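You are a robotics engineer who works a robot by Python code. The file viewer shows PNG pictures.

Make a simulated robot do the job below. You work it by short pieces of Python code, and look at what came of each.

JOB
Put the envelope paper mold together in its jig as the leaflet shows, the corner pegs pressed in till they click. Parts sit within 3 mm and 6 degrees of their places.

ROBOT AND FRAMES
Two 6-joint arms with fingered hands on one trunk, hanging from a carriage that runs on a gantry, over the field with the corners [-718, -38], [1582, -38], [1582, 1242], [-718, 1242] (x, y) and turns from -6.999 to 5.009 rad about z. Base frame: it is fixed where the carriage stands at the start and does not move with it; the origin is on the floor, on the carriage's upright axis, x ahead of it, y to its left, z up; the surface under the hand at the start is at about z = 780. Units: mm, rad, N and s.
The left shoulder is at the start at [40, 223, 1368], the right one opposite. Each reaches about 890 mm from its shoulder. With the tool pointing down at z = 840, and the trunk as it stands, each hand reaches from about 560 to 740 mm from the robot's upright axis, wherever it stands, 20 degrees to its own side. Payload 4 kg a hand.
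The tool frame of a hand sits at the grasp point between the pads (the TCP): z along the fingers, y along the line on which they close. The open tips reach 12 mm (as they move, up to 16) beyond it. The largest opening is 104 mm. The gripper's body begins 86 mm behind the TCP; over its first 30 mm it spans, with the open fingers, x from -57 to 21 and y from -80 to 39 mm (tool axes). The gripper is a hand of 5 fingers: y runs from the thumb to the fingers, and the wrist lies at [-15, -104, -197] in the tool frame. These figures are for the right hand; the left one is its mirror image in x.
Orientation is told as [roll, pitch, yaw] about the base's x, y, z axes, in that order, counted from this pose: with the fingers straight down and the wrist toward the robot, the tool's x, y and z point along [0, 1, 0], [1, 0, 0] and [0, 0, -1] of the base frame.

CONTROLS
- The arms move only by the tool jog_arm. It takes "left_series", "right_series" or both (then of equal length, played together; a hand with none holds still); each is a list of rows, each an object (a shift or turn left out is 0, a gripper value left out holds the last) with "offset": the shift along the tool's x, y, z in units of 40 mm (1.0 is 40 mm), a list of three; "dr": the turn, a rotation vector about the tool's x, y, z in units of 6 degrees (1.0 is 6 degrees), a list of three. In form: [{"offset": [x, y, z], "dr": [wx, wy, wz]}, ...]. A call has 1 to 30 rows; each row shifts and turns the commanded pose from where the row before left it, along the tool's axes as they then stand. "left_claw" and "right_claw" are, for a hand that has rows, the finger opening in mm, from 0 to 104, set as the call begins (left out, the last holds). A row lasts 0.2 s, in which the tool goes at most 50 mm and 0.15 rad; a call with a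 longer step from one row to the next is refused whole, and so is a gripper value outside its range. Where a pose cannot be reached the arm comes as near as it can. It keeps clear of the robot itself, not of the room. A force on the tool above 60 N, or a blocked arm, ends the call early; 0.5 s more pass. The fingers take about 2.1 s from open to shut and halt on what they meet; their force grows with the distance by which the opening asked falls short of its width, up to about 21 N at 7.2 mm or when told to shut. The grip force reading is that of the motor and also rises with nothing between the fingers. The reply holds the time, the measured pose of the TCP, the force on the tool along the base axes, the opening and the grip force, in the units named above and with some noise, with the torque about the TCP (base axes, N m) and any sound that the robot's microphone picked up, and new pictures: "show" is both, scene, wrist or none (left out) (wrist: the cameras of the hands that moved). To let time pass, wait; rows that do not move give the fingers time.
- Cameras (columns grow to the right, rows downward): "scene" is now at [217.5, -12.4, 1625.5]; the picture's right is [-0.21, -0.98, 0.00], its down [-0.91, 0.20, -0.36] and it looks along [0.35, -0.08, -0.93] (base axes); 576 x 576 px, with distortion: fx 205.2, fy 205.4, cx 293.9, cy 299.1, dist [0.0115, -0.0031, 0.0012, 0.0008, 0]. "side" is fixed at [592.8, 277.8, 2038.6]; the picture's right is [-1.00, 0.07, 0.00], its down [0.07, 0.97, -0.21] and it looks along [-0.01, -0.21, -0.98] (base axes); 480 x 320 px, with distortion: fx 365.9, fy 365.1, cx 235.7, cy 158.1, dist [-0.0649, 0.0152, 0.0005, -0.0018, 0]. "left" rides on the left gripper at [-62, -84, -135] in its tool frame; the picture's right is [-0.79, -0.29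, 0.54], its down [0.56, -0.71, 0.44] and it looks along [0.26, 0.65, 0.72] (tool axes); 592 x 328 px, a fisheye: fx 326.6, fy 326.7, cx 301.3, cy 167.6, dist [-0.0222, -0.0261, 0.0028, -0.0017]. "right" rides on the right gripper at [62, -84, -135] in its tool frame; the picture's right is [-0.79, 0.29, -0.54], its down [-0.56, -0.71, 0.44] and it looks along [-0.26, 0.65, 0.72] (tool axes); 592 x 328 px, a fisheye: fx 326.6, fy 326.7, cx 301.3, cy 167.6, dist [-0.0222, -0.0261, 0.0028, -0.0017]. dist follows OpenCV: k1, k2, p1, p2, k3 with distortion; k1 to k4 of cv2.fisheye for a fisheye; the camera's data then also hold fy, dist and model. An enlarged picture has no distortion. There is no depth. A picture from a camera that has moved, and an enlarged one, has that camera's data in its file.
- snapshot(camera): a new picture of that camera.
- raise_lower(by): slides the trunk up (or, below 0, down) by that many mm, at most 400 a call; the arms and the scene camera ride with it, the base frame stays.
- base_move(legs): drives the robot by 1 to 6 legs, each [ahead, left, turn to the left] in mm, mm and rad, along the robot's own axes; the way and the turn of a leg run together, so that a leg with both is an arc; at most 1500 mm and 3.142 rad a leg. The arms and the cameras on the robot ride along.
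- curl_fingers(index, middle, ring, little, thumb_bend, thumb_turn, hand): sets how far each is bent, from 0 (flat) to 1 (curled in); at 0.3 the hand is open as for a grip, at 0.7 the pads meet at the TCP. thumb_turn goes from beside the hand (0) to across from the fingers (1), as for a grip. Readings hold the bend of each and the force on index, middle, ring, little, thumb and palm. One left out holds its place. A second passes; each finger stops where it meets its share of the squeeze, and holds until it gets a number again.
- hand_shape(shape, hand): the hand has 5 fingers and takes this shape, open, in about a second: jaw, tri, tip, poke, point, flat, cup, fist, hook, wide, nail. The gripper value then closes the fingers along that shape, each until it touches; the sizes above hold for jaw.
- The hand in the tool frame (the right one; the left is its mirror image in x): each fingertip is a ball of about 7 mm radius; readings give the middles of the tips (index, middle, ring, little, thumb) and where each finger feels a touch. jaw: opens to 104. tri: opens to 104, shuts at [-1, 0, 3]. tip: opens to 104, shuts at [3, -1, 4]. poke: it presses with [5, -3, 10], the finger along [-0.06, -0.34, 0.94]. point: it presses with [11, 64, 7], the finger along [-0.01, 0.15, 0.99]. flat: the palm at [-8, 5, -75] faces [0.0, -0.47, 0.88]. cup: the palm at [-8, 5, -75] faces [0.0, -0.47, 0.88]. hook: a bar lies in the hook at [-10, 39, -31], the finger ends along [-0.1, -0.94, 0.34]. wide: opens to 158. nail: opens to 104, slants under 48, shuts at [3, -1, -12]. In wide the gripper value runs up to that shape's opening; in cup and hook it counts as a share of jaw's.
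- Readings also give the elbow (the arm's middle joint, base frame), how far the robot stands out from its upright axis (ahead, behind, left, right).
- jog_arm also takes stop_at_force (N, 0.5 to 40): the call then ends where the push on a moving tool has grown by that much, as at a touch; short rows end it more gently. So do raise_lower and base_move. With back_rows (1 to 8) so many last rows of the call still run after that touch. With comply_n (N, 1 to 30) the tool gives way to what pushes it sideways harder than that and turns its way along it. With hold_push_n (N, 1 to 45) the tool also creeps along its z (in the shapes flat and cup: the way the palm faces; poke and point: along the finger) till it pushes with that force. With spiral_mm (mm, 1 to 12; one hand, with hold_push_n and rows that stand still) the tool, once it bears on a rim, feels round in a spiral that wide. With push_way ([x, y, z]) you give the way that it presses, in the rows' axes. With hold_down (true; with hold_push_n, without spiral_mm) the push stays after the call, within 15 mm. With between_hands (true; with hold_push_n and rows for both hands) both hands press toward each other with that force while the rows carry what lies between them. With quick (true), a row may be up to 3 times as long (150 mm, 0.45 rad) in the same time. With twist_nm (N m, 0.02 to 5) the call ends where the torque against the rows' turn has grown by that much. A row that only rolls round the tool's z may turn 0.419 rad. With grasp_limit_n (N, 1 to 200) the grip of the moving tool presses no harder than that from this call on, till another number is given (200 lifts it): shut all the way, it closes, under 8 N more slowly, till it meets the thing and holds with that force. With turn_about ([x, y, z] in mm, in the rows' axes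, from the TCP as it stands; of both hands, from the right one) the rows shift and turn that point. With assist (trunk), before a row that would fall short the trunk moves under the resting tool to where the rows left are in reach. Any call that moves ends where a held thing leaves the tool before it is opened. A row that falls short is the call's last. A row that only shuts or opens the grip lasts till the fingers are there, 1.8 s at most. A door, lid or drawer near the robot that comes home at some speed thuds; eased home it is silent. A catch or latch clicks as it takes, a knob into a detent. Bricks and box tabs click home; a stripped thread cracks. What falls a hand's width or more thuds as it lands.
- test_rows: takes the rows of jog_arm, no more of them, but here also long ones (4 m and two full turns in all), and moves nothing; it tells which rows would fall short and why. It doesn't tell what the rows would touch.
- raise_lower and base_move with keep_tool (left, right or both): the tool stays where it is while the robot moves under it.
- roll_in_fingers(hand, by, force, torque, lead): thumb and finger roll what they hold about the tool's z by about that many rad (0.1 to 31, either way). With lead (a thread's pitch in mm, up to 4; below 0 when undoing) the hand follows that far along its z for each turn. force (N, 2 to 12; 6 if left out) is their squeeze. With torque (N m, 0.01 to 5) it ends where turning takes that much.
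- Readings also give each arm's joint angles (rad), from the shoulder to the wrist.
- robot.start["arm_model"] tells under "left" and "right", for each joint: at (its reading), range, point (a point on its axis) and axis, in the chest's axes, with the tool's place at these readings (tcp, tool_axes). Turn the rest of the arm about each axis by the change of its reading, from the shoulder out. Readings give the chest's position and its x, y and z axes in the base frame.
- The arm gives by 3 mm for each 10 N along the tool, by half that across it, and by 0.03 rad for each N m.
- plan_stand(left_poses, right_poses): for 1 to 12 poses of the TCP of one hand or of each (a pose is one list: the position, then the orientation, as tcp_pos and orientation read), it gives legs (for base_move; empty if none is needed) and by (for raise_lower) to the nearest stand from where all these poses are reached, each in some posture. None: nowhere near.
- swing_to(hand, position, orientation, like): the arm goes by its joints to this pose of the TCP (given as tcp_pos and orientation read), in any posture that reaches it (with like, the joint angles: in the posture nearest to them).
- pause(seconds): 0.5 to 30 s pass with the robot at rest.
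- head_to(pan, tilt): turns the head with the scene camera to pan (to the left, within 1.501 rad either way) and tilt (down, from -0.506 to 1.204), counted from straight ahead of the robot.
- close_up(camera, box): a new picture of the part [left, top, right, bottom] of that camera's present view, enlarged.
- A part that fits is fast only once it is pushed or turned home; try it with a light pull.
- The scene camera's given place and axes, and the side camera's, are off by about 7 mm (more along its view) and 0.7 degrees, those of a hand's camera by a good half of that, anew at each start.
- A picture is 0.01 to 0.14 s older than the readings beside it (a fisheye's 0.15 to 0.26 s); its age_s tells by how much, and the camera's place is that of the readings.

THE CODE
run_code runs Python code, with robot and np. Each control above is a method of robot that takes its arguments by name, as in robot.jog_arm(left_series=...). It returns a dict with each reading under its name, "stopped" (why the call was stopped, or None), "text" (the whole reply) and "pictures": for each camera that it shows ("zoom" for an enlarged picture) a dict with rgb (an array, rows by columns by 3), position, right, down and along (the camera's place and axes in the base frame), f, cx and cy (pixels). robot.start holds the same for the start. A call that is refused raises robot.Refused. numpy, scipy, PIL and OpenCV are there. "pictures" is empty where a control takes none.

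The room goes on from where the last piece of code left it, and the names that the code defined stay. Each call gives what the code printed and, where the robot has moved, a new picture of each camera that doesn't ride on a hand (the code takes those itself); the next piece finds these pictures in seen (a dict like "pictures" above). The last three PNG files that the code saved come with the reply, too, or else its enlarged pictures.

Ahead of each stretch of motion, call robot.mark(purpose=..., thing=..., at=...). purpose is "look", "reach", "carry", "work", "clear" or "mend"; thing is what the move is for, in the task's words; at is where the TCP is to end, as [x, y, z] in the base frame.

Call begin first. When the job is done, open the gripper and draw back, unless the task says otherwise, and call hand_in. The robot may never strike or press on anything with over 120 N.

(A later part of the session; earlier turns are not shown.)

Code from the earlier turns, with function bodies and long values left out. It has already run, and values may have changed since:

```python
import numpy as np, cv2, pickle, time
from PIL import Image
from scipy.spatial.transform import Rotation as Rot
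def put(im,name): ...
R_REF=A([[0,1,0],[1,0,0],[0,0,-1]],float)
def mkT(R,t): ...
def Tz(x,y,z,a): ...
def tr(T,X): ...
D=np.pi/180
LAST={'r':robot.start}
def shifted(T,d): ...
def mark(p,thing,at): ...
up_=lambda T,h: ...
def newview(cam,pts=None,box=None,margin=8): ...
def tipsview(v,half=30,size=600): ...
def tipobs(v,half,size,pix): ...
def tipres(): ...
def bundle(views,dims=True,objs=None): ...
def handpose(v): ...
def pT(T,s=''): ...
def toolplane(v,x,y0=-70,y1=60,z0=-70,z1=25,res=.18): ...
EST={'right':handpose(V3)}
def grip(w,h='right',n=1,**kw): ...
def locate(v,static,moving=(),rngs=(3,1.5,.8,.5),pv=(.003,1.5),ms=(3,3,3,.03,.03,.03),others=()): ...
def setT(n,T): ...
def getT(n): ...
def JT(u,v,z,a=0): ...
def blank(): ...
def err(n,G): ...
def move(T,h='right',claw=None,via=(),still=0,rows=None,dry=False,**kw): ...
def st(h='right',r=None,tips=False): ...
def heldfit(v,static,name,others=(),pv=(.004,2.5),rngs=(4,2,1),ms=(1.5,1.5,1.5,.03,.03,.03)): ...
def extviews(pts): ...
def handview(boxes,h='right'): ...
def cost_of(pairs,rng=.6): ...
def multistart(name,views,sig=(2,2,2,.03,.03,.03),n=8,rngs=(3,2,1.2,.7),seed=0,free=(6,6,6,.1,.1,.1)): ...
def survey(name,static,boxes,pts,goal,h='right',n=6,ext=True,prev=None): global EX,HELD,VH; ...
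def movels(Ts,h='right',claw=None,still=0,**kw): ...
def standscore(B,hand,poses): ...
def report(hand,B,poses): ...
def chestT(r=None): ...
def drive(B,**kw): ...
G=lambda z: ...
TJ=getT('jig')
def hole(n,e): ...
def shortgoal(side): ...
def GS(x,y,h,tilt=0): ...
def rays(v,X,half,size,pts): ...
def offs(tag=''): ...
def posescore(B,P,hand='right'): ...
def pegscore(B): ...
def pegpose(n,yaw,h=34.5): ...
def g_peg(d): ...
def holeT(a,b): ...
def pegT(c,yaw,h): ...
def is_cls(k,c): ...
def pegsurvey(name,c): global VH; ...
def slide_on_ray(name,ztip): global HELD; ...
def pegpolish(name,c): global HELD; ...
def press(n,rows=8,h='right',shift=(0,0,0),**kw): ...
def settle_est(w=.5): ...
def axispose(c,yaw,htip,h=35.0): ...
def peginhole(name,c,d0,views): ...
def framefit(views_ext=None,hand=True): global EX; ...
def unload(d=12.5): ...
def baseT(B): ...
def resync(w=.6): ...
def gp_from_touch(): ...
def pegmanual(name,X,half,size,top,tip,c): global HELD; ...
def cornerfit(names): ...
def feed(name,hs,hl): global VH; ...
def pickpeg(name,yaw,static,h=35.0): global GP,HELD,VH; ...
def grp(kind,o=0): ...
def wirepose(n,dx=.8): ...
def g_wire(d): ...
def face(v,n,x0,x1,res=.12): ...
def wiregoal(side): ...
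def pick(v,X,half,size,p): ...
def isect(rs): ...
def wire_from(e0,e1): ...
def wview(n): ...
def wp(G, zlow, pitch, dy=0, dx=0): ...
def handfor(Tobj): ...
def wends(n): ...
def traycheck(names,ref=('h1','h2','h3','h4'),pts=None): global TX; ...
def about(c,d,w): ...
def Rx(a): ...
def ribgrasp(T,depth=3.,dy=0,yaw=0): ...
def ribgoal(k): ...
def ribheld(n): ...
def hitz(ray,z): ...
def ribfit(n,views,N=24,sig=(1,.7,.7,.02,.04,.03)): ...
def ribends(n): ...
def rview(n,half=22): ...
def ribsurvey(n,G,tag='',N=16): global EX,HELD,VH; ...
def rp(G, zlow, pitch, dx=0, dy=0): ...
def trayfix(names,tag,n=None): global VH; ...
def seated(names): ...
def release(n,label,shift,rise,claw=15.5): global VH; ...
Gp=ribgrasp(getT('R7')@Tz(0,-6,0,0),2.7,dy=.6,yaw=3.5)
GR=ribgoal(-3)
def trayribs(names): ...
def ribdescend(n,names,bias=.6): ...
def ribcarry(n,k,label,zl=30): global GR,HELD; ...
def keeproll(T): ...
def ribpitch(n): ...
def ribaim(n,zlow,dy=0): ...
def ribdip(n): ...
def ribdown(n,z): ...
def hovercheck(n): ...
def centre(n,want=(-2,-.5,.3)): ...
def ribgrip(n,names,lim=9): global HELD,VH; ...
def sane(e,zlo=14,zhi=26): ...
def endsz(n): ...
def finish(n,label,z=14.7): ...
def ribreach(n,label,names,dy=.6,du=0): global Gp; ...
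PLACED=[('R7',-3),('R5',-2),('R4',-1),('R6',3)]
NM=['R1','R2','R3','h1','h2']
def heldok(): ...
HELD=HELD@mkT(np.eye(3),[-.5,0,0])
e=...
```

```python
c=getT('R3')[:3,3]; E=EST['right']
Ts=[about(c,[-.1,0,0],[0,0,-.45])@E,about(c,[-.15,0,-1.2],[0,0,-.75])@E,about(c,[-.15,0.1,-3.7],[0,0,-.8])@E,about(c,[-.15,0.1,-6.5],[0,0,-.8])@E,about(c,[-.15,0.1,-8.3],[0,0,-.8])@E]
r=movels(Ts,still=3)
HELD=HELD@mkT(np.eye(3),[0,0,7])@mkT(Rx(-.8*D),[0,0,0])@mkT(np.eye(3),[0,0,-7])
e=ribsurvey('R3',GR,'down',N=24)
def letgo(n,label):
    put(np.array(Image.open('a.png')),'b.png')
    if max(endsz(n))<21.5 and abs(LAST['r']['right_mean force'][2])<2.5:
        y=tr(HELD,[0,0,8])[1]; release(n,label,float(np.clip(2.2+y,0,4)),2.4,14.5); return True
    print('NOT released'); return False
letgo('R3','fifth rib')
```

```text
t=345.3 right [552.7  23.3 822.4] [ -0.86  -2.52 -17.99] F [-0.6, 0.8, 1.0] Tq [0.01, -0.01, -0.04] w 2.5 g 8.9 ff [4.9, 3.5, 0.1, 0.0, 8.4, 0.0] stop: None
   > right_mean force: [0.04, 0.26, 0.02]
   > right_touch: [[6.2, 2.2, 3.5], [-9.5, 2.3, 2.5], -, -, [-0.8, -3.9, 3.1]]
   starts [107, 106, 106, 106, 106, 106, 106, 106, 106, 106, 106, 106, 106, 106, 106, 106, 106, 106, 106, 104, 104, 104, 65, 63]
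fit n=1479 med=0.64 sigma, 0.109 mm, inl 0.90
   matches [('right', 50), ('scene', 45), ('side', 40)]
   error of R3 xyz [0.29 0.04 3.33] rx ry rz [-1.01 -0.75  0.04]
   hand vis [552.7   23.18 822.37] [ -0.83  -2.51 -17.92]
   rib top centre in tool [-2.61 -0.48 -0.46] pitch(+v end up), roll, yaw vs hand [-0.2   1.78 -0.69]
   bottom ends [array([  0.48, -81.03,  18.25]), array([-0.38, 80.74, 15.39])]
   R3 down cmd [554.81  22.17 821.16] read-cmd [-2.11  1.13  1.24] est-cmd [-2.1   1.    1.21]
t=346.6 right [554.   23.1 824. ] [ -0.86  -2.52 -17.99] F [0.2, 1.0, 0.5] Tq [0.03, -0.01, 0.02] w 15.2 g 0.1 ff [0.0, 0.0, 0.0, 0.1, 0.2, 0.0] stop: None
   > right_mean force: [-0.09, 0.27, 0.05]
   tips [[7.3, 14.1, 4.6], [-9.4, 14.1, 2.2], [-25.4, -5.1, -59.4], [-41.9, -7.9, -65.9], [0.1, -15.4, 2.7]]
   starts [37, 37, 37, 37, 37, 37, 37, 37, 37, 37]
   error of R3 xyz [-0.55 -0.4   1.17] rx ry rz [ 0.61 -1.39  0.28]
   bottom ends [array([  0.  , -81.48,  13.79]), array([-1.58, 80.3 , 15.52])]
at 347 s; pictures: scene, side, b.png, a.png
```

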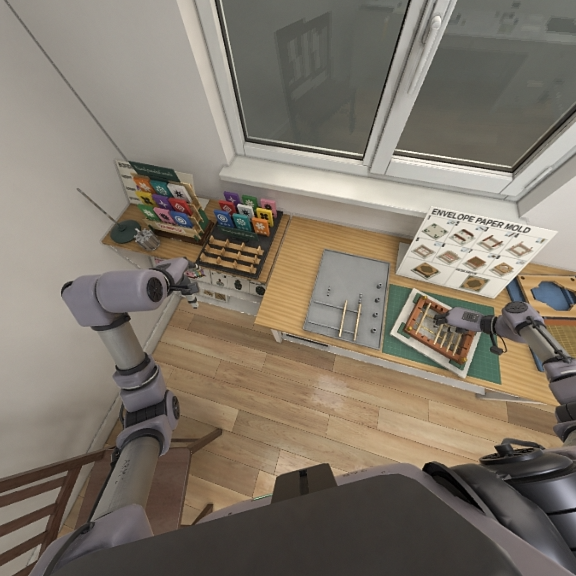

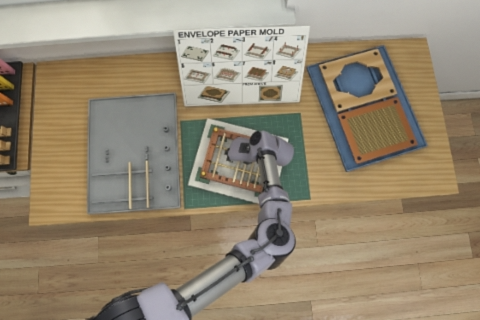

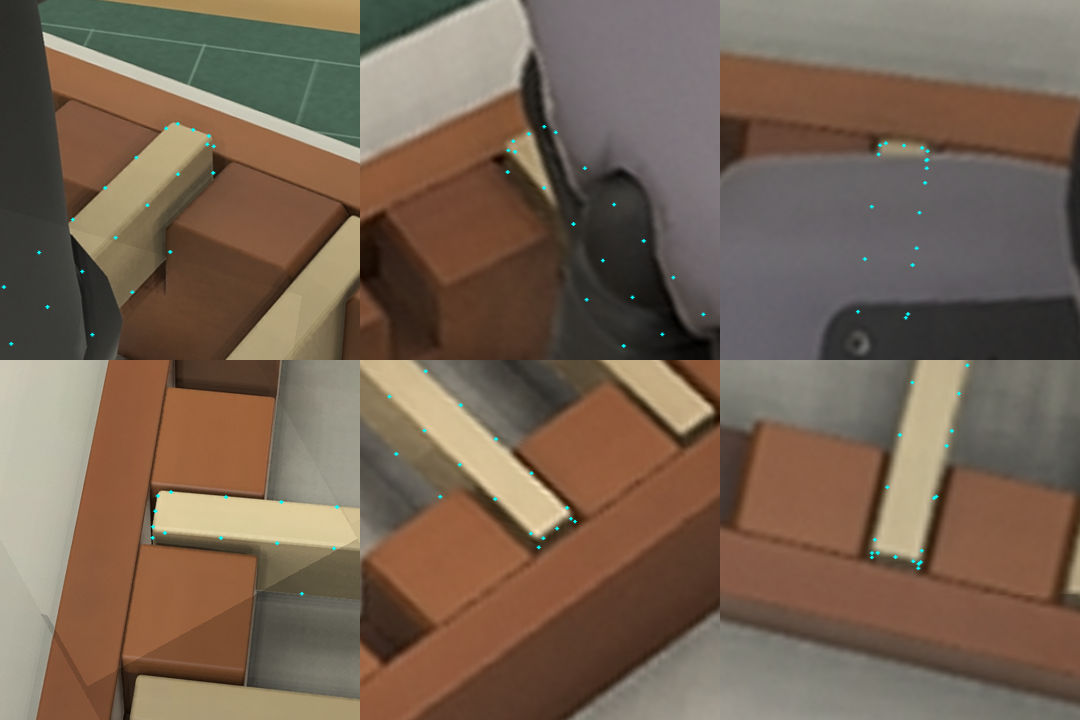

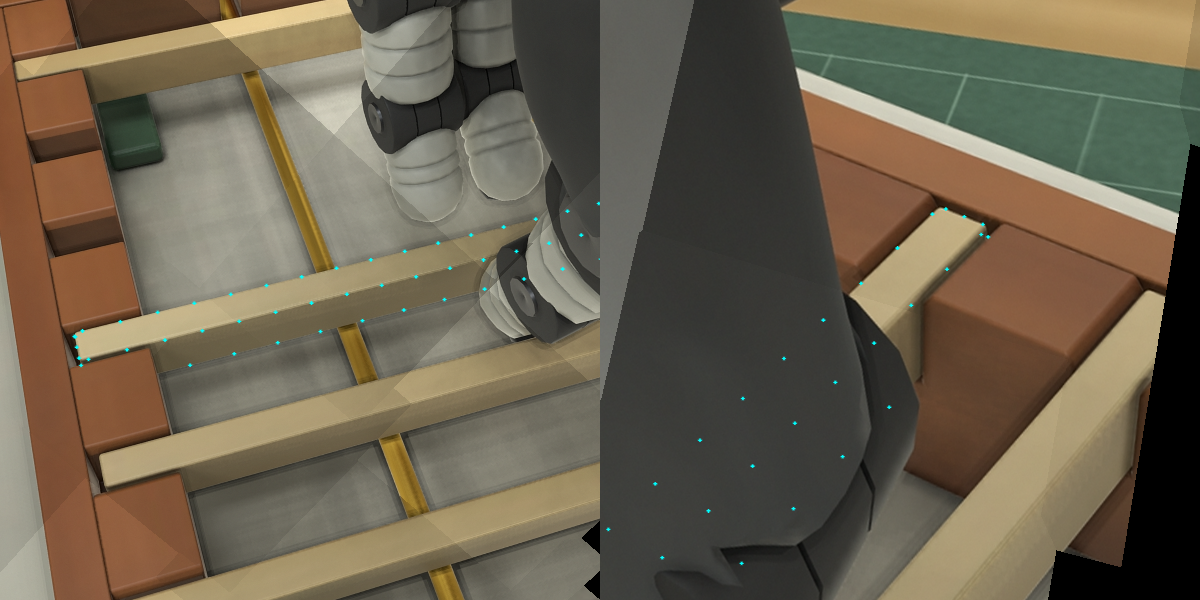

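```python
PLACED.append(('R3',0))
NM=['R1','R2','h1','h2']
ribreach('R2','sixth rib',NM,dy=0,du=.5); hovercheck('R2')
X=seated(PLACED)
ribdescend('R2',NM,bias=0)
```

```text
[931.1   80.37 806.96] [ 0.   -3.    3.33]
sim ok True min margin 0.59 min sv 0.169 max step 0.19 end [-0.01  0.28  1.73  0.9  -1.39 -1.11] sv end 0.43
15 rows: every row is in reach
t=350.3 right [933.   80.9 825.2] [-0.46 -2.81  3.09] F [-0.6, 0.0, 0.1] Tq [0.03, 0.03, -0.03] w 15.2 g 0.0 ff [0.1, 0.0, 0.0, 0.1, 0.0, 0.1] stop: None
   > right_mean force: [0.4, -0.37, -0.01]
fit n=136 med=0.51 sigma, 0.037 mm, inl 0.99
   matches [('right', 'R1', 39), ('right', 'R2', 55), ('right', 'h1', 42)] d [ 0.003  0.     0.001  0.656  0.982 -0.798]
   hand vis [932.45  80.28 825.85] [-0.39 -2.97  3.16]
   hand read [933.   80.9 825.2] [-0.46 -2.81  3.09]
   hover cmd [932.72  79.87 825.16] read-cmd [0.28 1.03 0.04] est-cmd [-0.28  0.41  0.69]
   tips [[7.5, 14.6, 3.8], [-9.4, 14.1, 2.2], [-26.8, -7.9, -55.5], [-42.2, -9.1, -61.7], [0.5, -14.5, 3.4]]
   rib top centre in tool [-1.7  -2.78 19.21]
   starts [150, 150, 150, 150, 150]
   error of R7 xyz [-0.43  0.54  0.36] rx ry rz [ 0.24  0.57 -0.13]
   bottom ends [array([-72.47, -80.95,  13.48]), array([-72.87,  80.85,  14.14])]
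   starts [169, 169, 169, 169, 169]
   error of R5 xyz [-0.37  0.54  0.17] rx ry rz [ 0.16 -0.05 -0.08]
   bottom ends [array([-48.34, -80.93,  13.41]), array([-48.88,  80.87,  13.87])]
   starts [173, 173, 173, 173, 173]
   error of R4 xyz [-0.1  -0.52  0.07] rx ry rz [ 0.15 -0.8  -0.09]
   bottom ends [array([-24.08, -81.97,  13.34]), array([-24.59,  79.82,  13.75])]
   starts [132, 132, 132, 132, 132]
   error of R6 xyz [ 0.86  1.18 -0.01] rx ry rz [ 0.15 -4.53 -0.02]
   bottom ends [array([ 72.98, -80.2 ,  13.3 ]), array([72.26, 81.6 , 13.72])]
   starts [171, 171, 171, 171, 171]
   error of R3 xyz [ 0.28 -0.42  0.04] rx ry rz [ 0.11 -1.62 -0.06]
   bottom ends [array([  0.34, -81.85,  13.38]), array([-0.26, 79.95, 13.68])]
t=352.0 right [930.1  82.6 806.2] [-0.46 -2.81  3.09] F [-0.5, -0.1, 0.5] Tq [0.01, 0.01, 0.0] w 15.2 g 0.0 ff [0.1, 0.1, 0.1, 0.0, 0.0, 0.0] stop: None
   > right_mean force: [0.3, 0.2, -0.08]
fit n=138 med=0.61 sigma, 0.043 mm, inl 1.00
   matches [('right', 'R1', 38), ('right', 'R2', 58), ('right', 'h1', 42)] d [ 0.003 -0.     0.001  0.752  0.456 -0.335]
   hand vis [930.11  82.12 806.73] [-0.36 -2.93  3.12]
   hand read [930.1  82.6 806.2] [-0.46 -2.81  3.09]
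   down cmd [931.37  79.96 806.27] read-cmd [-1.27  2.64 -0.07] est-cmd [-1.27  2.16  0.45]
   tips [[7.5, 14.6, 3.8], [-9.4, 14.1, 2.2], [-26.8, -7.9, -55.5], [-42.2, -9.1, -61.7], [0.5, -14.5, 3.4]]
   rib top centre in tool [-3.8   0.45  0.24]
at 352 s; pictures: scene, side, b.png, a.png
```

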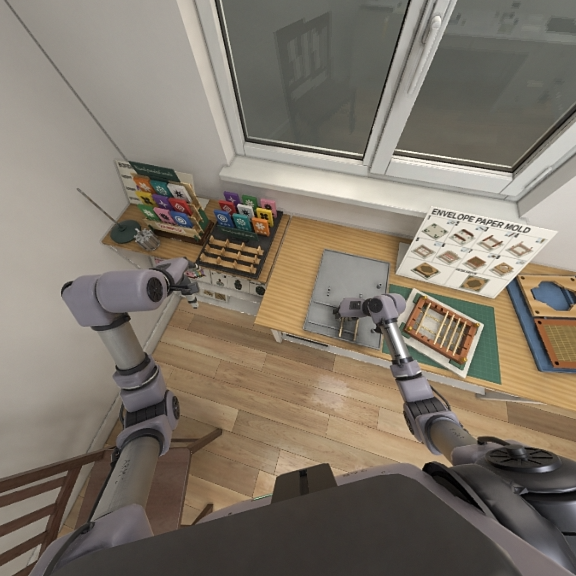

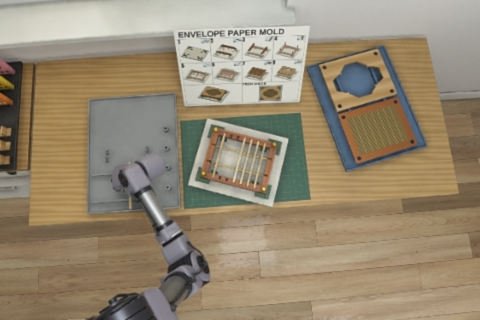

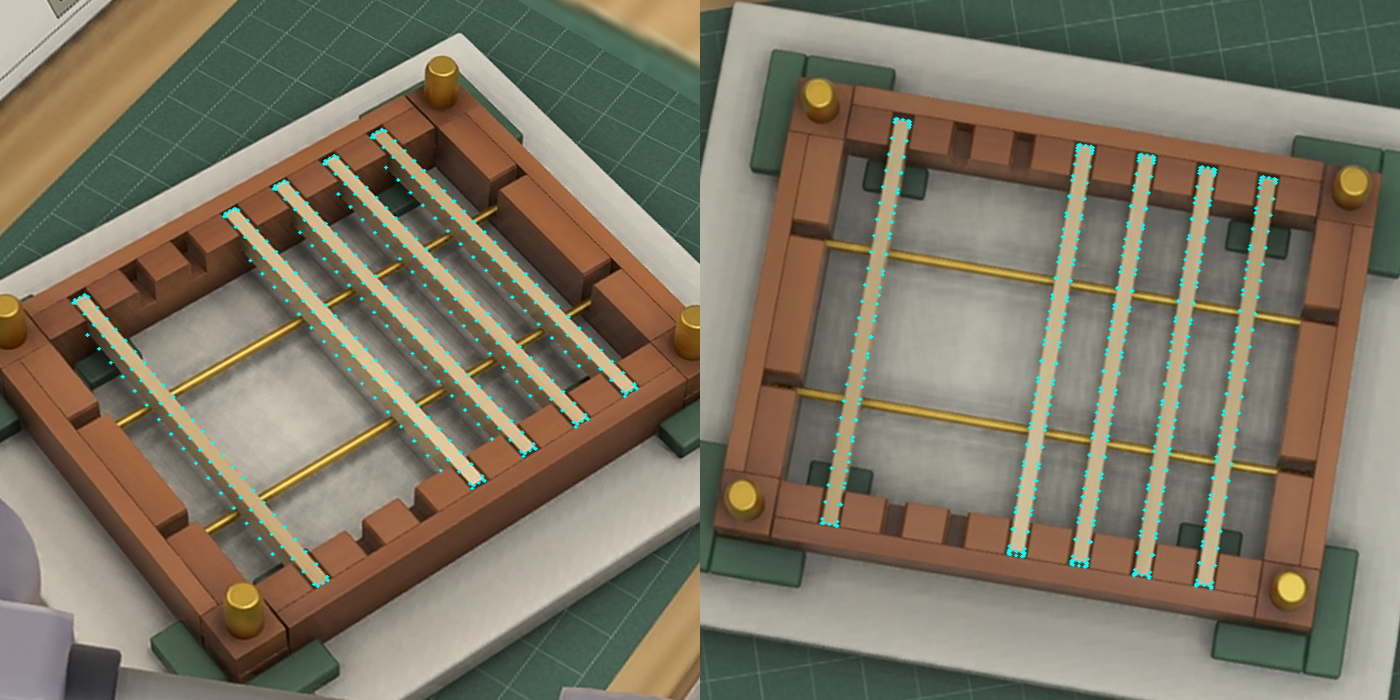

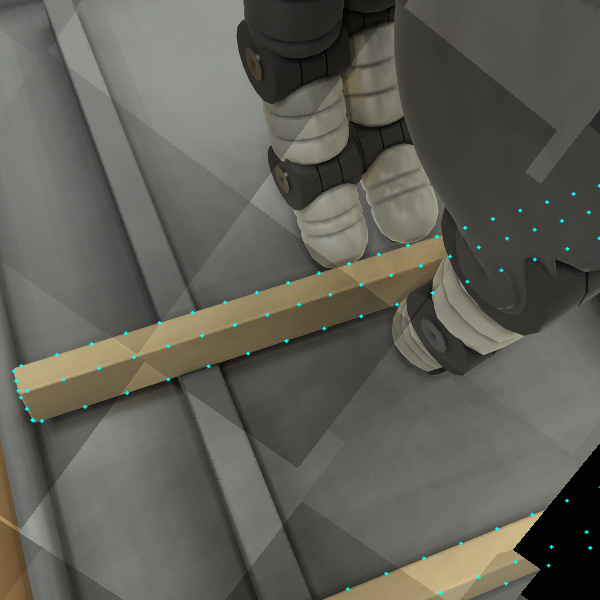

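```python
ribgrip('R2',['R1','h1']); heldok()
HELD=HELD@mkT(np.eye(3),[-.5,0,0])
e=ribcarry('R2',1,'sixth rib',zl=29)
put(np.array(Image.open('a.png')),'b.png')
if sane(e): e=ribdip('R2')
```

```text
t=353.5 right [930.   82.7 806.2] [-0.34 -2.81  3.09] F [0.1, -0.1, 0.9] Tq [0.04, 0.01, -0.04] w 2.3 g 9.0 ff [4.7, 3.1, 0.1, 0.0, 7.8, 0.0] stop: None
   > right_mean force: [0.04, 0.11, 0.52]
   > right_touch: [[6.3, 2.8, 3.6], [-9.9, 2.2, 3.0], -, -, [-0.7, -3.2, 3.2]]
   tips [[6.2, 7.8, 4.3], [-9.6, 7.8, 2.6], [-25.9, -6.9, -60.0], [-41.7, -8.3, -65.5], [-0.5, -9.3, 2.7]] chest [963.9, 566.1, 1369.5]
   starts [44, 44, 44, 44, 44, 44, 44, 44, 44, 44, 44, 43, 43, 43, 43, 43, 43, 43, 43, 43]
R2    [930.5   78.34 795.78] [-0.29 -0.45  0.71]
   rib top centre in tool [-3.82  0.21 -0.11] pitch(+v end up), roll, yaw vs hand [-0.02  2.43 -2.44]
 [575.36  16.77 837.2 ] [ -1.73  -2.35 -16.18]
sim ok True min margin 0.58 min sv 0.178 max step 0.17 end [-0.29  1.09  1.21  1.99 -0.96 -1.57] sv end 0.20
15 rows: every row is in reach
t=357.7 right [574.3  15.8 837.7] [ -1.49  -1.89 -16.16] F [0.9, 0.1, 0.6] Tq [-0.02, -0.04, -0.01] w 2.9 g 9.4 ff [4.6, 3.4, 0.0, 0.0, 7.9, 0.0] stop: None
   > right_mean force: [0.1, -0.07, 0.0]
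   > right_touch: [[6.8, 2.9, 1.9], [-10.2, 1.7, 2.2], -, -, [0.6, -3.4, 3.6]]
   starts [127, 127, 127, 127, 127, 127, 127, 127, 127, 127, 127, 127, 127, 124, 78, 76]
fit n=1409 med=0.65 sigma, 0.110 mm, inl 0.90
   matches [('right', 57), ('scene', 54), ('side', 48)]
   error of R2 xyz [-0.33 -1.12 17.85] rx ry rz [-1.16 -0.45  0.23]
   hand vis [574.43  15.74 837.33] [ -1.41  -2.   -16.13]
   rib top centre in tool [-3.75 -0.17  0.04] pitch(+v end up), roll, yaw vs hand [ 0.19  1.61 -2.3 ]
   bottom ends [array([ 24.13, -82.17,  32.99]), array([22.74, 79.59, 29.7 ])]
   R2 hover cmd [576.73  14.53 836.83] read-cmd [-2.43  1.27  0.87] est-cmd [-2.3   1.21  0.5 ]
t=359.0 right [573.9  17.2 831.1] [ -1.49  -1.89 -16.16] F [0.5, 0.3, -0.2] Tq [0.0, 0.01, 0.0] w 2.9 g 8.4 ff [4.6, 3.3, 0.0, 0.1, 7.9, 0.1] stop: None
   > right_mean force: [0.15, -0.15, 0.08]
   > right_touch: [[5.9, 2.6, 2.7], [-9.6, 2.2, 2.1], -, -, [0.2, -2.9, 2.4]]
   starts [119, 119, 119, 119, 119, 119, 119, 119, 119, 119, 72, 70, 68, 62, 61, 53]
fit n=1389 med=0.65 sigma, 0.111 mm, inl 0.90
   matches [('right', 55), ('scene', 51), ('side', 47)]
   error of R2 xyz [-0.79 -0.41 11.34] rx ry rz [-1.44 -0.92 -0.61]
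   hand vis [574.11  16.56 830.92] [ -1.43  -2.12 -16.05]
   rib top centre in tool [-3.65 -0.15  0.13] pitch(+v end up), roll, yaw vs hand [-0.1   1.28 -3.2 ]
   bottom ends [array([ 22.47, -81.45,  26.88]), array([23.46, 80.29, 22.8 ])]
   R2 dip cmd [577.43  15.51 829.61] read-cmd [-3.53  1.69  1.49] est-cmd [-3.32  1.05  1.3 ]
at 359 s; pictures: scene, side, b.png, a.png
```

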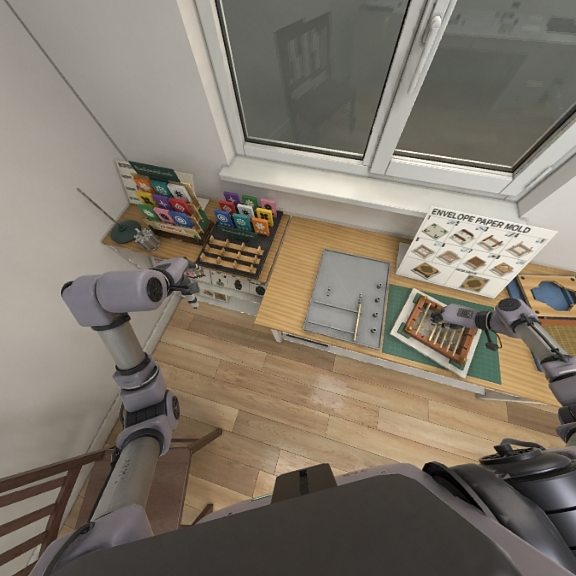

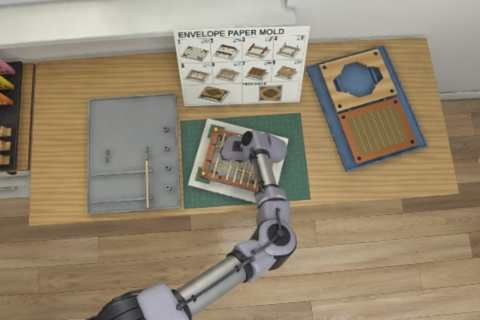

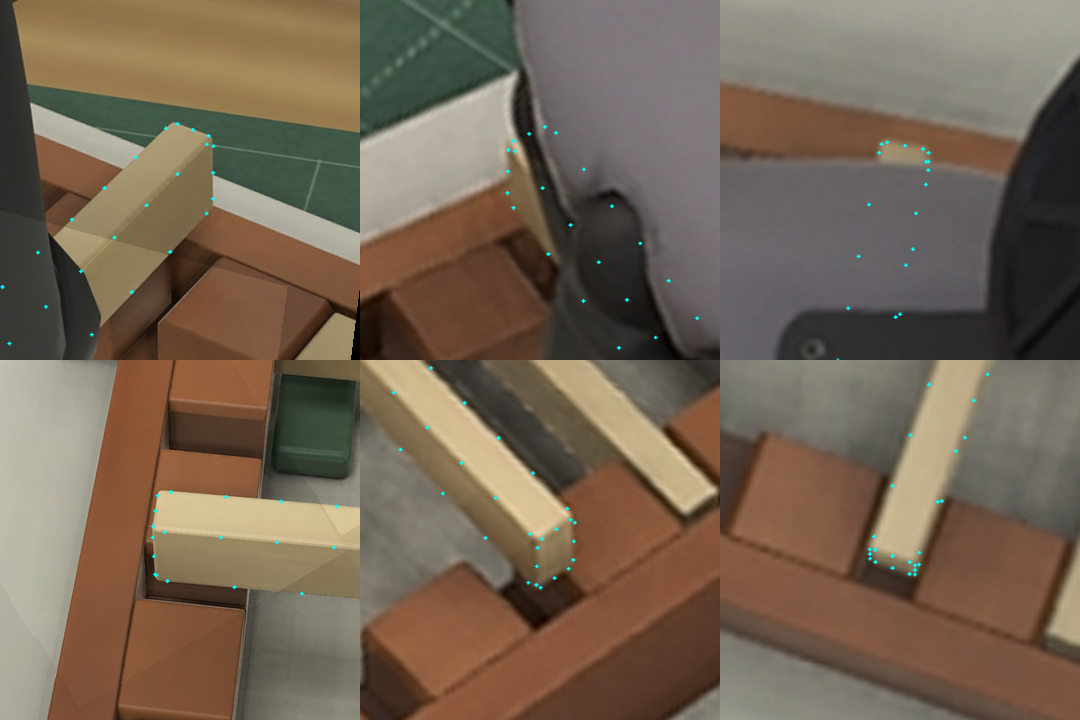

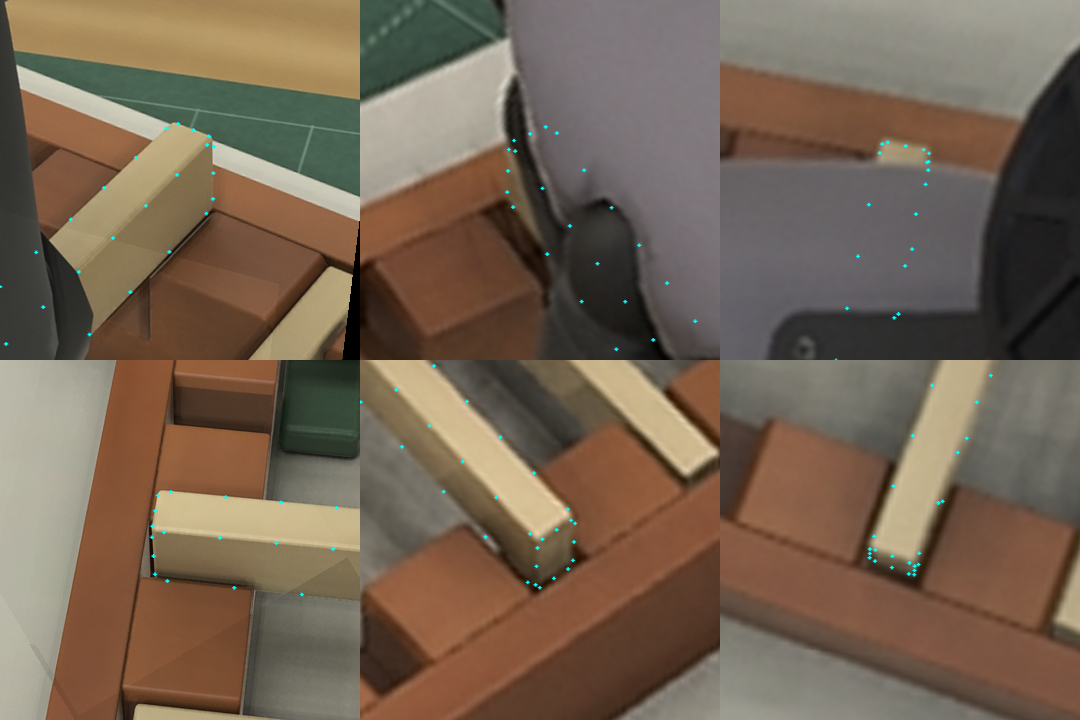

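```python
HELD=HELD@Tz(0,0,0,.45*D)
e=ribdown('R2',14.7); letgo('R2','sixth rib')
```

```text
t=360.5 right [575.7  15.9 821.4] [ -1.49  -1.89 -16.16] F [-0.6, 0.4, 0.2] Tq [-0.02, -0.01, 0.0] w 2.8 g 9.2 ff [4.6, 3.3, 0.1, 0.0, 8.3, 0.0] stop: None
   > right_mean force: [-0.61, 0.43, 0.13]
   > right_touch: [[6.0, 3.2, 3.8], [-10.6, 2.3, 2.6], -, -, [-0.5, -3.6, 3.9]]
   starts [110, 110, 110, 110, 110, 110, 110, 110, 110, 110, 110, 110, 110, 67, 61, 55]
fit n=1381 med=0.64 sigma, 0.117 mm, inl 0.90
   matches [('right', 50), ('scene', 41), ('side', 46)]
   error of R2 xyz [ 0.71 -0.17  2.41] rx ry rz [-1.2  -1.41  0.01]
   hand vis [575.6   16.24 821.98] [ -1.42  -2.17 -15.95]
   rib top centre in tool [-3.63 -0.26  0.12] pitch(+v end up), roll, yaw vs hand [ 0.13  0.82 -2.69]
   bottom ends [array([ 24.85, -81.21,  17.6 ]), array([24.09, 80.55, 14.22])]
   R2 down cmd [578.36  15.83 821.51] read-cmd [-2.66  0.07 -0.11] est-cmd [-2.76  0.41  0.47]
t=361.8 right [577.3  16.4 825.5] [ -1.49  -1.89 -16.16] F [-1.1, 0.1, 0.2] Tq [-0.01, 0.04, -0.03] w 14.7 g 0.1 ff [0.1, 0.0, 0.1, 0.0, 0.1, 0.0] stop: None
   > right_mean force: [-0.39, 0.26, -0.27]
   tips [[6.9, 14.2, 4.4], [-9.9, 13.0, 2.7], [-27.1, -5.4, -64.7], [-42.9, -8.2, -69.1], [0.0, -14.8, 2.5]]
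   starts [40, 40, 40, 40, 39, 39, 39, 39, 38, 7]
   error of R2 xyz [-0.17  0.48  1.87] rx ry rz [ 1.27 -1.06  0.32]
   bottom ends [array([ 24.43, -80.57,  13.57]), array([22.74, 81.18, 17.16])]
at 362 s; pictures: scene, side, b.png, a.png
```

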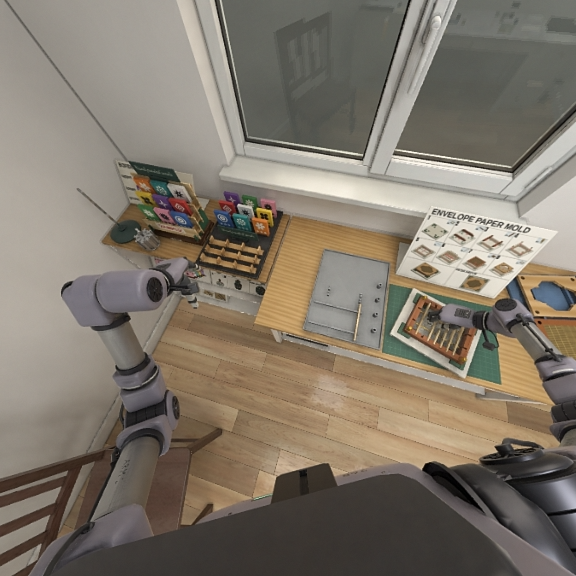

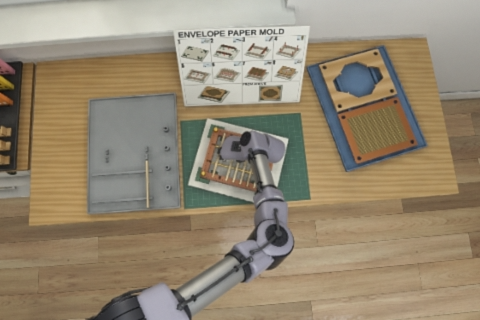

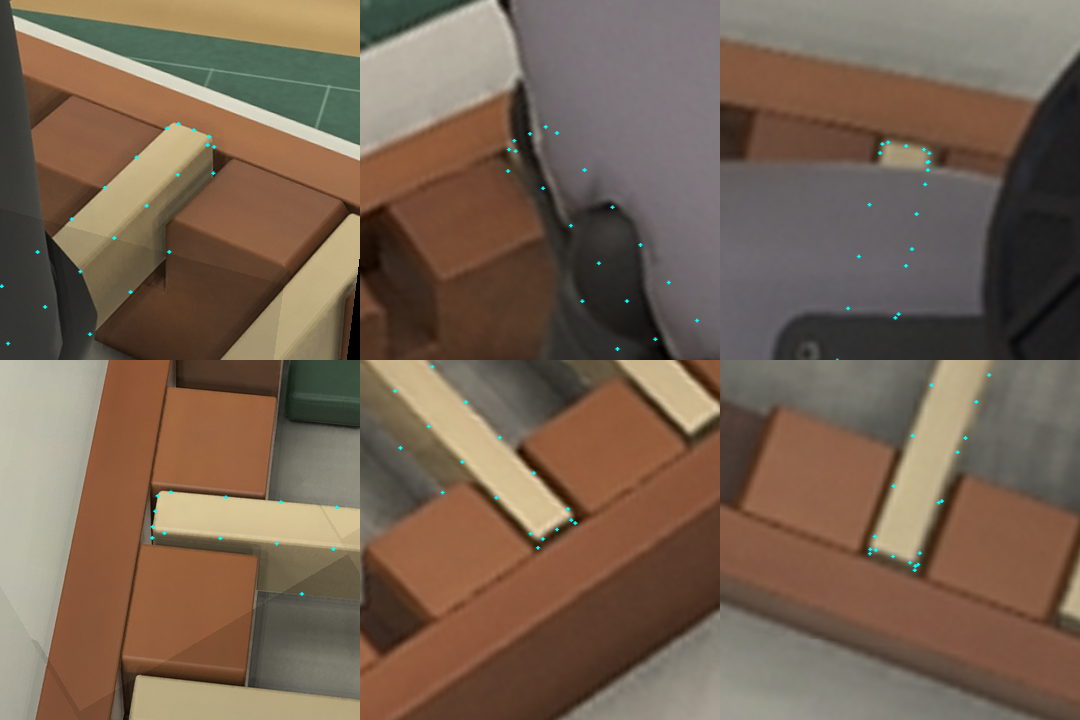

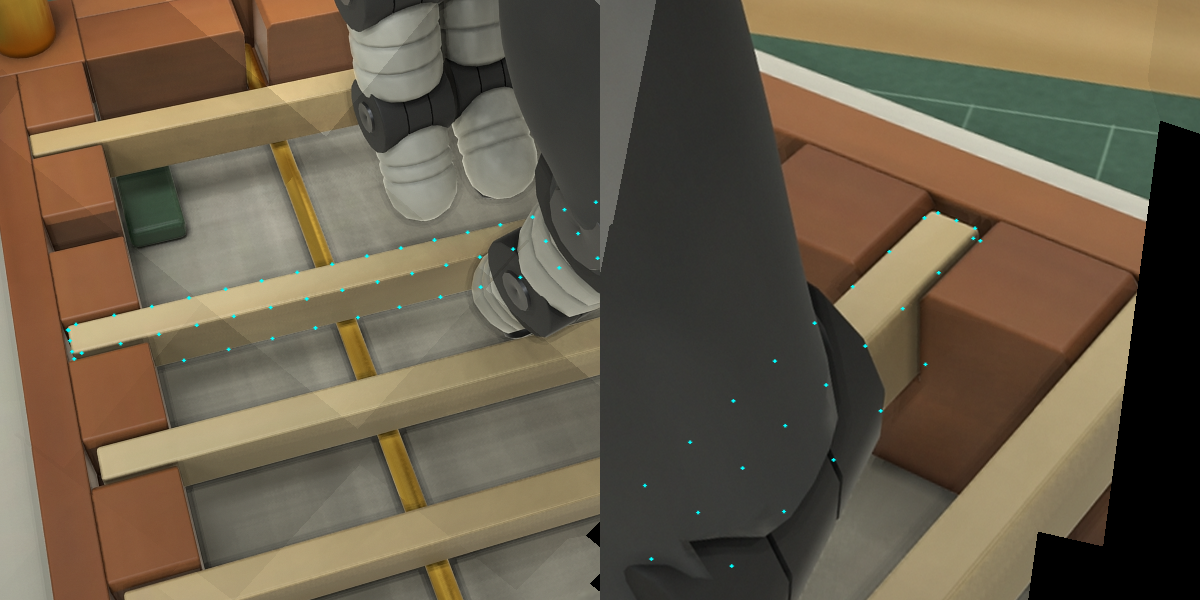

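```python
PLACED.append(('R2',1))
NM=['R1','h1','h2','h3']
ribreach('R1','seventh rib',NM,dy=0,du=.3); hovercheck('R1')
X=seated(PLACED)
Gp=up_(Gp,.7)
ribdescend('R1',NM,bias=.3)
```

```text
[870.99  80.48 806.99] [ 0.01 -3.    3.33]
sim ok True min margin 0.66 min sv 0.184 max step 0.17 end [-0.11  0.47  1.75  1.09 -1.29 -1.13] sv end 0.40
13 rows: every row is in reach
t=365.1 right [870.2  82.2 825.4] [-0.23 -3.27  2.98] F [0.8, 0.3, 0.2] Tq [-0.02, -0.01, -0.01] w 15.0 g 0.1 ff [0.0, 0.1, 0.0, 0.0, 0.1, 0.0] stop: None
   > right_mean force: [-0.14, 0.02, 0.0]
fit n=94 med=0.70 sigma, 0.056 mm, inl 0.99
   matches [('right', 'R1', 54), ('right', 'h1', 40)] d [ 0.001 -0.001 -0.001  1.324  1.431  1.226]
   hand vis [870.58  80.27 824.58] [-0.21 -3.24  3.09]
   hand read [870.2  82.2 825.4] [-0.23 -3.27  2.98]
   hover cmd [873.1   80.3  824.68] read-cmd [-2.9   1.9   0.72] est-cmd [-2.52 -0.03 -0.1 ]
   tips [[7.1, 14.5, 3.6], [-10.7, 14.8, 2.8], [-26.9, -7.3, -55.7], [-42.0, -9.5, -61.6], [0.0, -14.8, 2.5]]
   rib top centre in tool [-1.75 -1.03 18.  ]
   starts [147, 147, 147, 147, 146]
   error of R7 xyz [0.07 0.69 0.66] rx ry rz [ 0.24  0.49 -0.33]
   bottom ends [array([-72.26, -80.79,  13.77]), array([-72.09,  81.  ,  14.46])]
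   starts [167, 167, 167, 167, 167]
   error of R5 xyz [0.09 0.68 0.53] rx ry rz [ 0.17 -0.03 -0.28]
   bottom ends [array([-48.17, -80.79,  13.76]), array([-48.14,  81.01,  14.23])]
   starts [177, 177, 177, 177, 177]
   error of R4 xyz [ 0.34 -0.36  0.46] rx ry rz [ 0.14 -0.76 -0.27]
   bottom ends [array([-23.9 , -81.82,  13.75]), array([-23.89,  79.98,  14.13])]
   starts [107, 107, 107, 107, 106]
   error of R6 xyz [1.36 1.4  0.73] rx ry rz [ 0.25 -5.22 -0.22]
   bottom ends [array([ 73.19, -79.97,  13.9 ]), array([73.03, 81.83, 14.6 ])]
   starts [176, 176, 176, 176, 176]
   error of R3 xyz [ 0.74 -0.28  0.47] rx ry rz [ 0.15 -1.91 -0.27]
   bottom ends [array([  0.5 , -81.71,  13.75]), array([ 0.5 , 80.09, 14.17])]
   starts [138, 138, 138, 138, 138]
   error of R2 xyz [0.99 0.7  0.53] rx ry rz [ 0.06 -2.45 -0.42]
   bottom ends [array([ 24.53, -80.71,  13.94]), array([24.96, 81.09, 14.11])]
t=366.8 right [871.8  80.3 808.9] [-0.23 -3.27  2.98] F [-0.6, -0.2, -0.6] Tq [0.01, -0.01, -0.01] w 15.0 g 0.1 ff [0.0, 0.1, 0.0, 0.0, 0.1, 0.0] stop: None
   > right_mean force: [-0.3, -0.15, -0.12]
fit n=91 med=0.65 sigma, 0.061 mm, inl 1.00
   matches [('right', 'R1', 58), ('right', 'h1', 33)] d [ 0.001 -0.002 -0.001 -0.15   0.515  0.117]
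   hand vis [871.5   80.29 808.4 ] [-0.22 -3.21  3.09]
   hand read [871.8  80.3 808.9] [-0.23 -3.27  2.98]
   down cmd [873.81  80.51 807.79] read-cmd [-2.01 -0.21  1.11] est-cmd [-2.31 -0.22  0.61]
   tips [[7.1, 14.5, 3.6], [-10.7, 14.8, 2.8], [-26.9, -7.3, -55.7], [-42.0, -9.5, -61.6], [0.0, -14.8, 2.5]]
   rib top centre in tool [-1.78 -1.03  1.79]
at 367 s; pictures: scene, side, b.png, a.png
```

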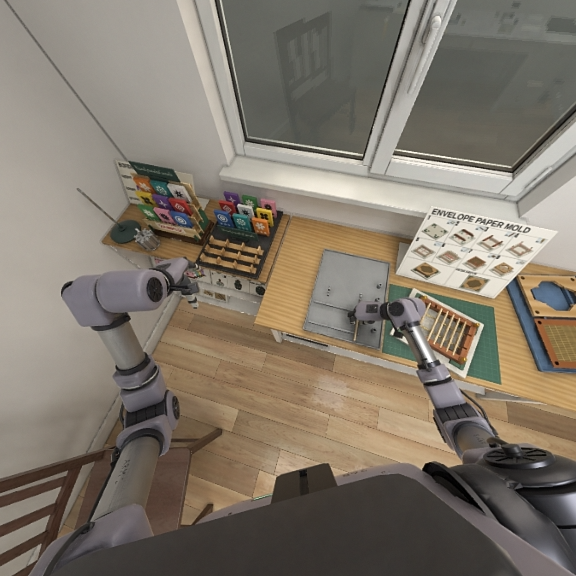

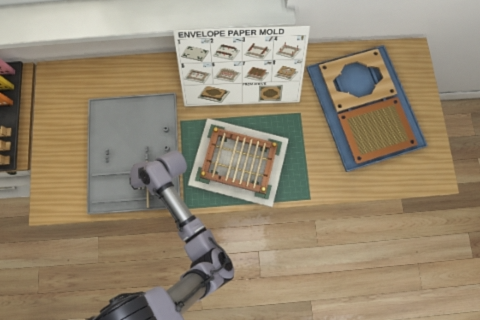

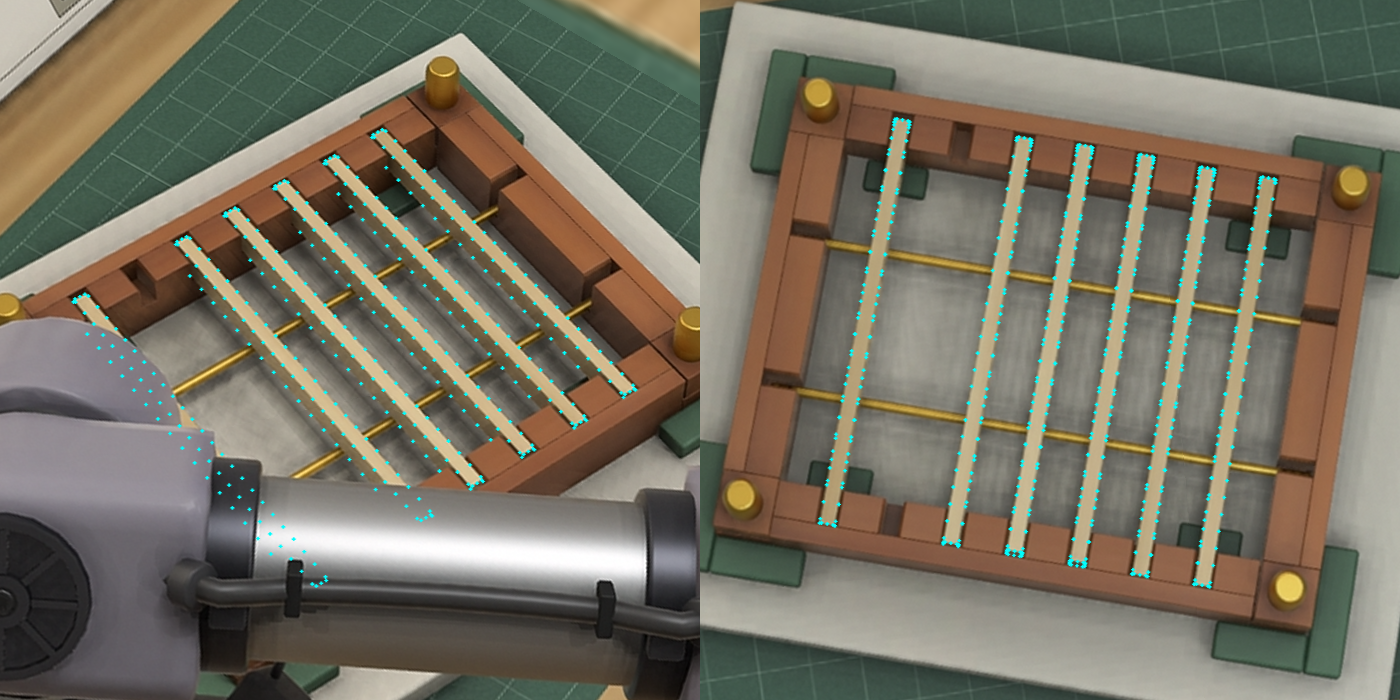

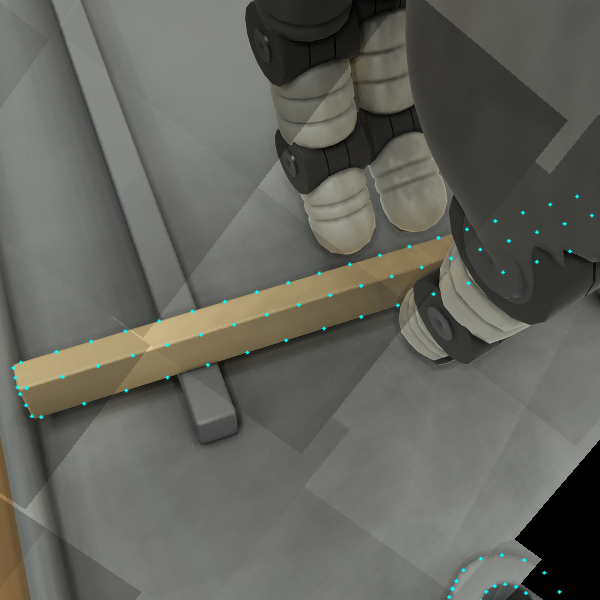

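```python
centre('R1',want=(-2,-.5,.6))
ribgrip('R1',['h1']); heldok()
HELD=HELD@mkT(np.eye(3),[-.4,0,0])
e=ribcarry('R1',2,'seventh rib',zl=29)
put(np.array(Image.open('a.png')),'b.png')
if sane(e): e=ribdip('R1')
```

```text
t=369.1 right [871.1  81.1 806.8] [-0.23 -3.27  2.98] F [-0.6, 0.3, 0.1] Tq [-0.01, 0.01, 0.02] w 4.0 g 9.3 ff [4.8, 3.3, 0.0, 0.0, 8.0, 0.1] stop: None
   > right_mean force: [-0.01, 0.17, 0.32]
   > right_touch: [[6.1, 1.9, 2.8], [-10.1, 3.0, 3.0], -, -, [-0.3, -2.9, 3.0]]
   tips [[6.3, 8.1, 4.0], [-9.1, 8.6, 2.5], [-25.6, -6.7, -60.4], [-42.4, -9.8, -65.8], [-0.1, -9.1, 2.3]] chest [963.9, 566.1, 1369.5]
   starts [46, 46, 46, 46, 46, 46, 45, 45, 45, 45, 45, 45, 45, 45, 45, 45, 11, 10, 10, 7]
R1    [871.77  78.06 795.75] [0.51 0.22 2.55]
   rib top centre in tool [-2.19  0.35 -1.05] pitch(+v end up), roll, yaw vs hand [ 0.77  3.46 -0.43]
 [597.49   7.42 836.27] [ -2.48  -3.44 -18.13]
sim ok True min margin 0.63 min sv 0.182 max step 0.17 end [-0.31  1.08  1.28  1.98 -0.89 -1.51] sv end 0.22
13 rows: every row is in reach
t=372.9 right [597.9   9.4 839.1] [ -2.23  -3.38 -17.88] F [0.3, -0.4, 1.3] Tq [0.01, -0.02, 0.0] w 3.7 g 9.6 ff [4.7, 3.2, 0.1, 0.0, 8.1, 0.1] stop: None
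   > right_mean force: [0.14, -0.05, 0.0]
   > right_touch: [[6.2, 3.6, 3.2], [-10.2, 2.7, 3.1], -, -, [-0.8, -2.9, 3.0]]
   starts [130, 130, 130, 130, 130, 130, 130, 130, 130, 130, 130, 130, 130, 70, 69, 42]
fit n=1326 med=0.75 sigma, 0.128 mm, inl 0.82
   matches [('right', 58), ('scene', 55), ('side', 51)]
   error of R1 xyz [ 0.5   1.96 19.85] rx ry rz [-1.59 -1.13 -0.21]
   hand vis [597.79   9.19 838.92] [ -2.08  -3.3  -17.79]
   rib top centre in tool [-1.99  0.48 -0.37] pitch(+v end up), roll, yaw vs hand [ 0.45  2.2  -1.01]
   bottom ends [array([ 48.32, -79.06,  35.62]), array([48.18, 82.68, 31.12])]
   R1 hover cmd [599.52   7.78 837.41] read-cmd [-1.62  1.62  1.69] est-cmd [-1.73  1.41  1.51]
t=374.4 right [596.8   8.1 830. ] [ -2.29  -3.5  -17.93] F [-0.5, 0.6, 0.0] Tq [0.02, -0.01, 0.01] w 3.7 g 9.1 ff [4.8, 3.3, 0.0, 0.0, 7.9, 0.0] stop: None
   > right_mean force: [-0.02, -0.32, -0.21]
   > right_touch: [[6.2, 2.6, 3.3], [-10.4, 2.8, 2.7], -, -, [0.1, -3.4, 2.4]]
   starts [119, 119, 119, 119, 119, 119, 119, 119, 119, 119, 119, 119, 73, 71, 60, 53]
fit n=1305 med=0.79 sigma, 0.138 mm, inl 0.83
   matches [('right', 54), ('scene', 50), ('side', 48)]
   error of R1 xyz [ 0.16 -0.24 10.24] rx ry rz [-1.71 -1.45 -0.4 ]
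   hand vis [596.68   7.25 829.33] [ -2.13  -3.3  -17.73]
   rib top centre in tool [-1.98  0.5  -0.35] pitch(+v end up), roll, yaw vs hand [ 0.37  1.9  -1.27]
   bottom ends [array([ 47.7 , -81.25,  26.17]), array([48.14, 80.47, 21.35])]
   R1 dip cmd [598.41   6.09 828.6 ] read-cmd [-1.61  2.01  1.4 ] est-cmd [-1.72  1.17  0.73]
at 374 s; pictures: scene, side, b.png, a.png
```

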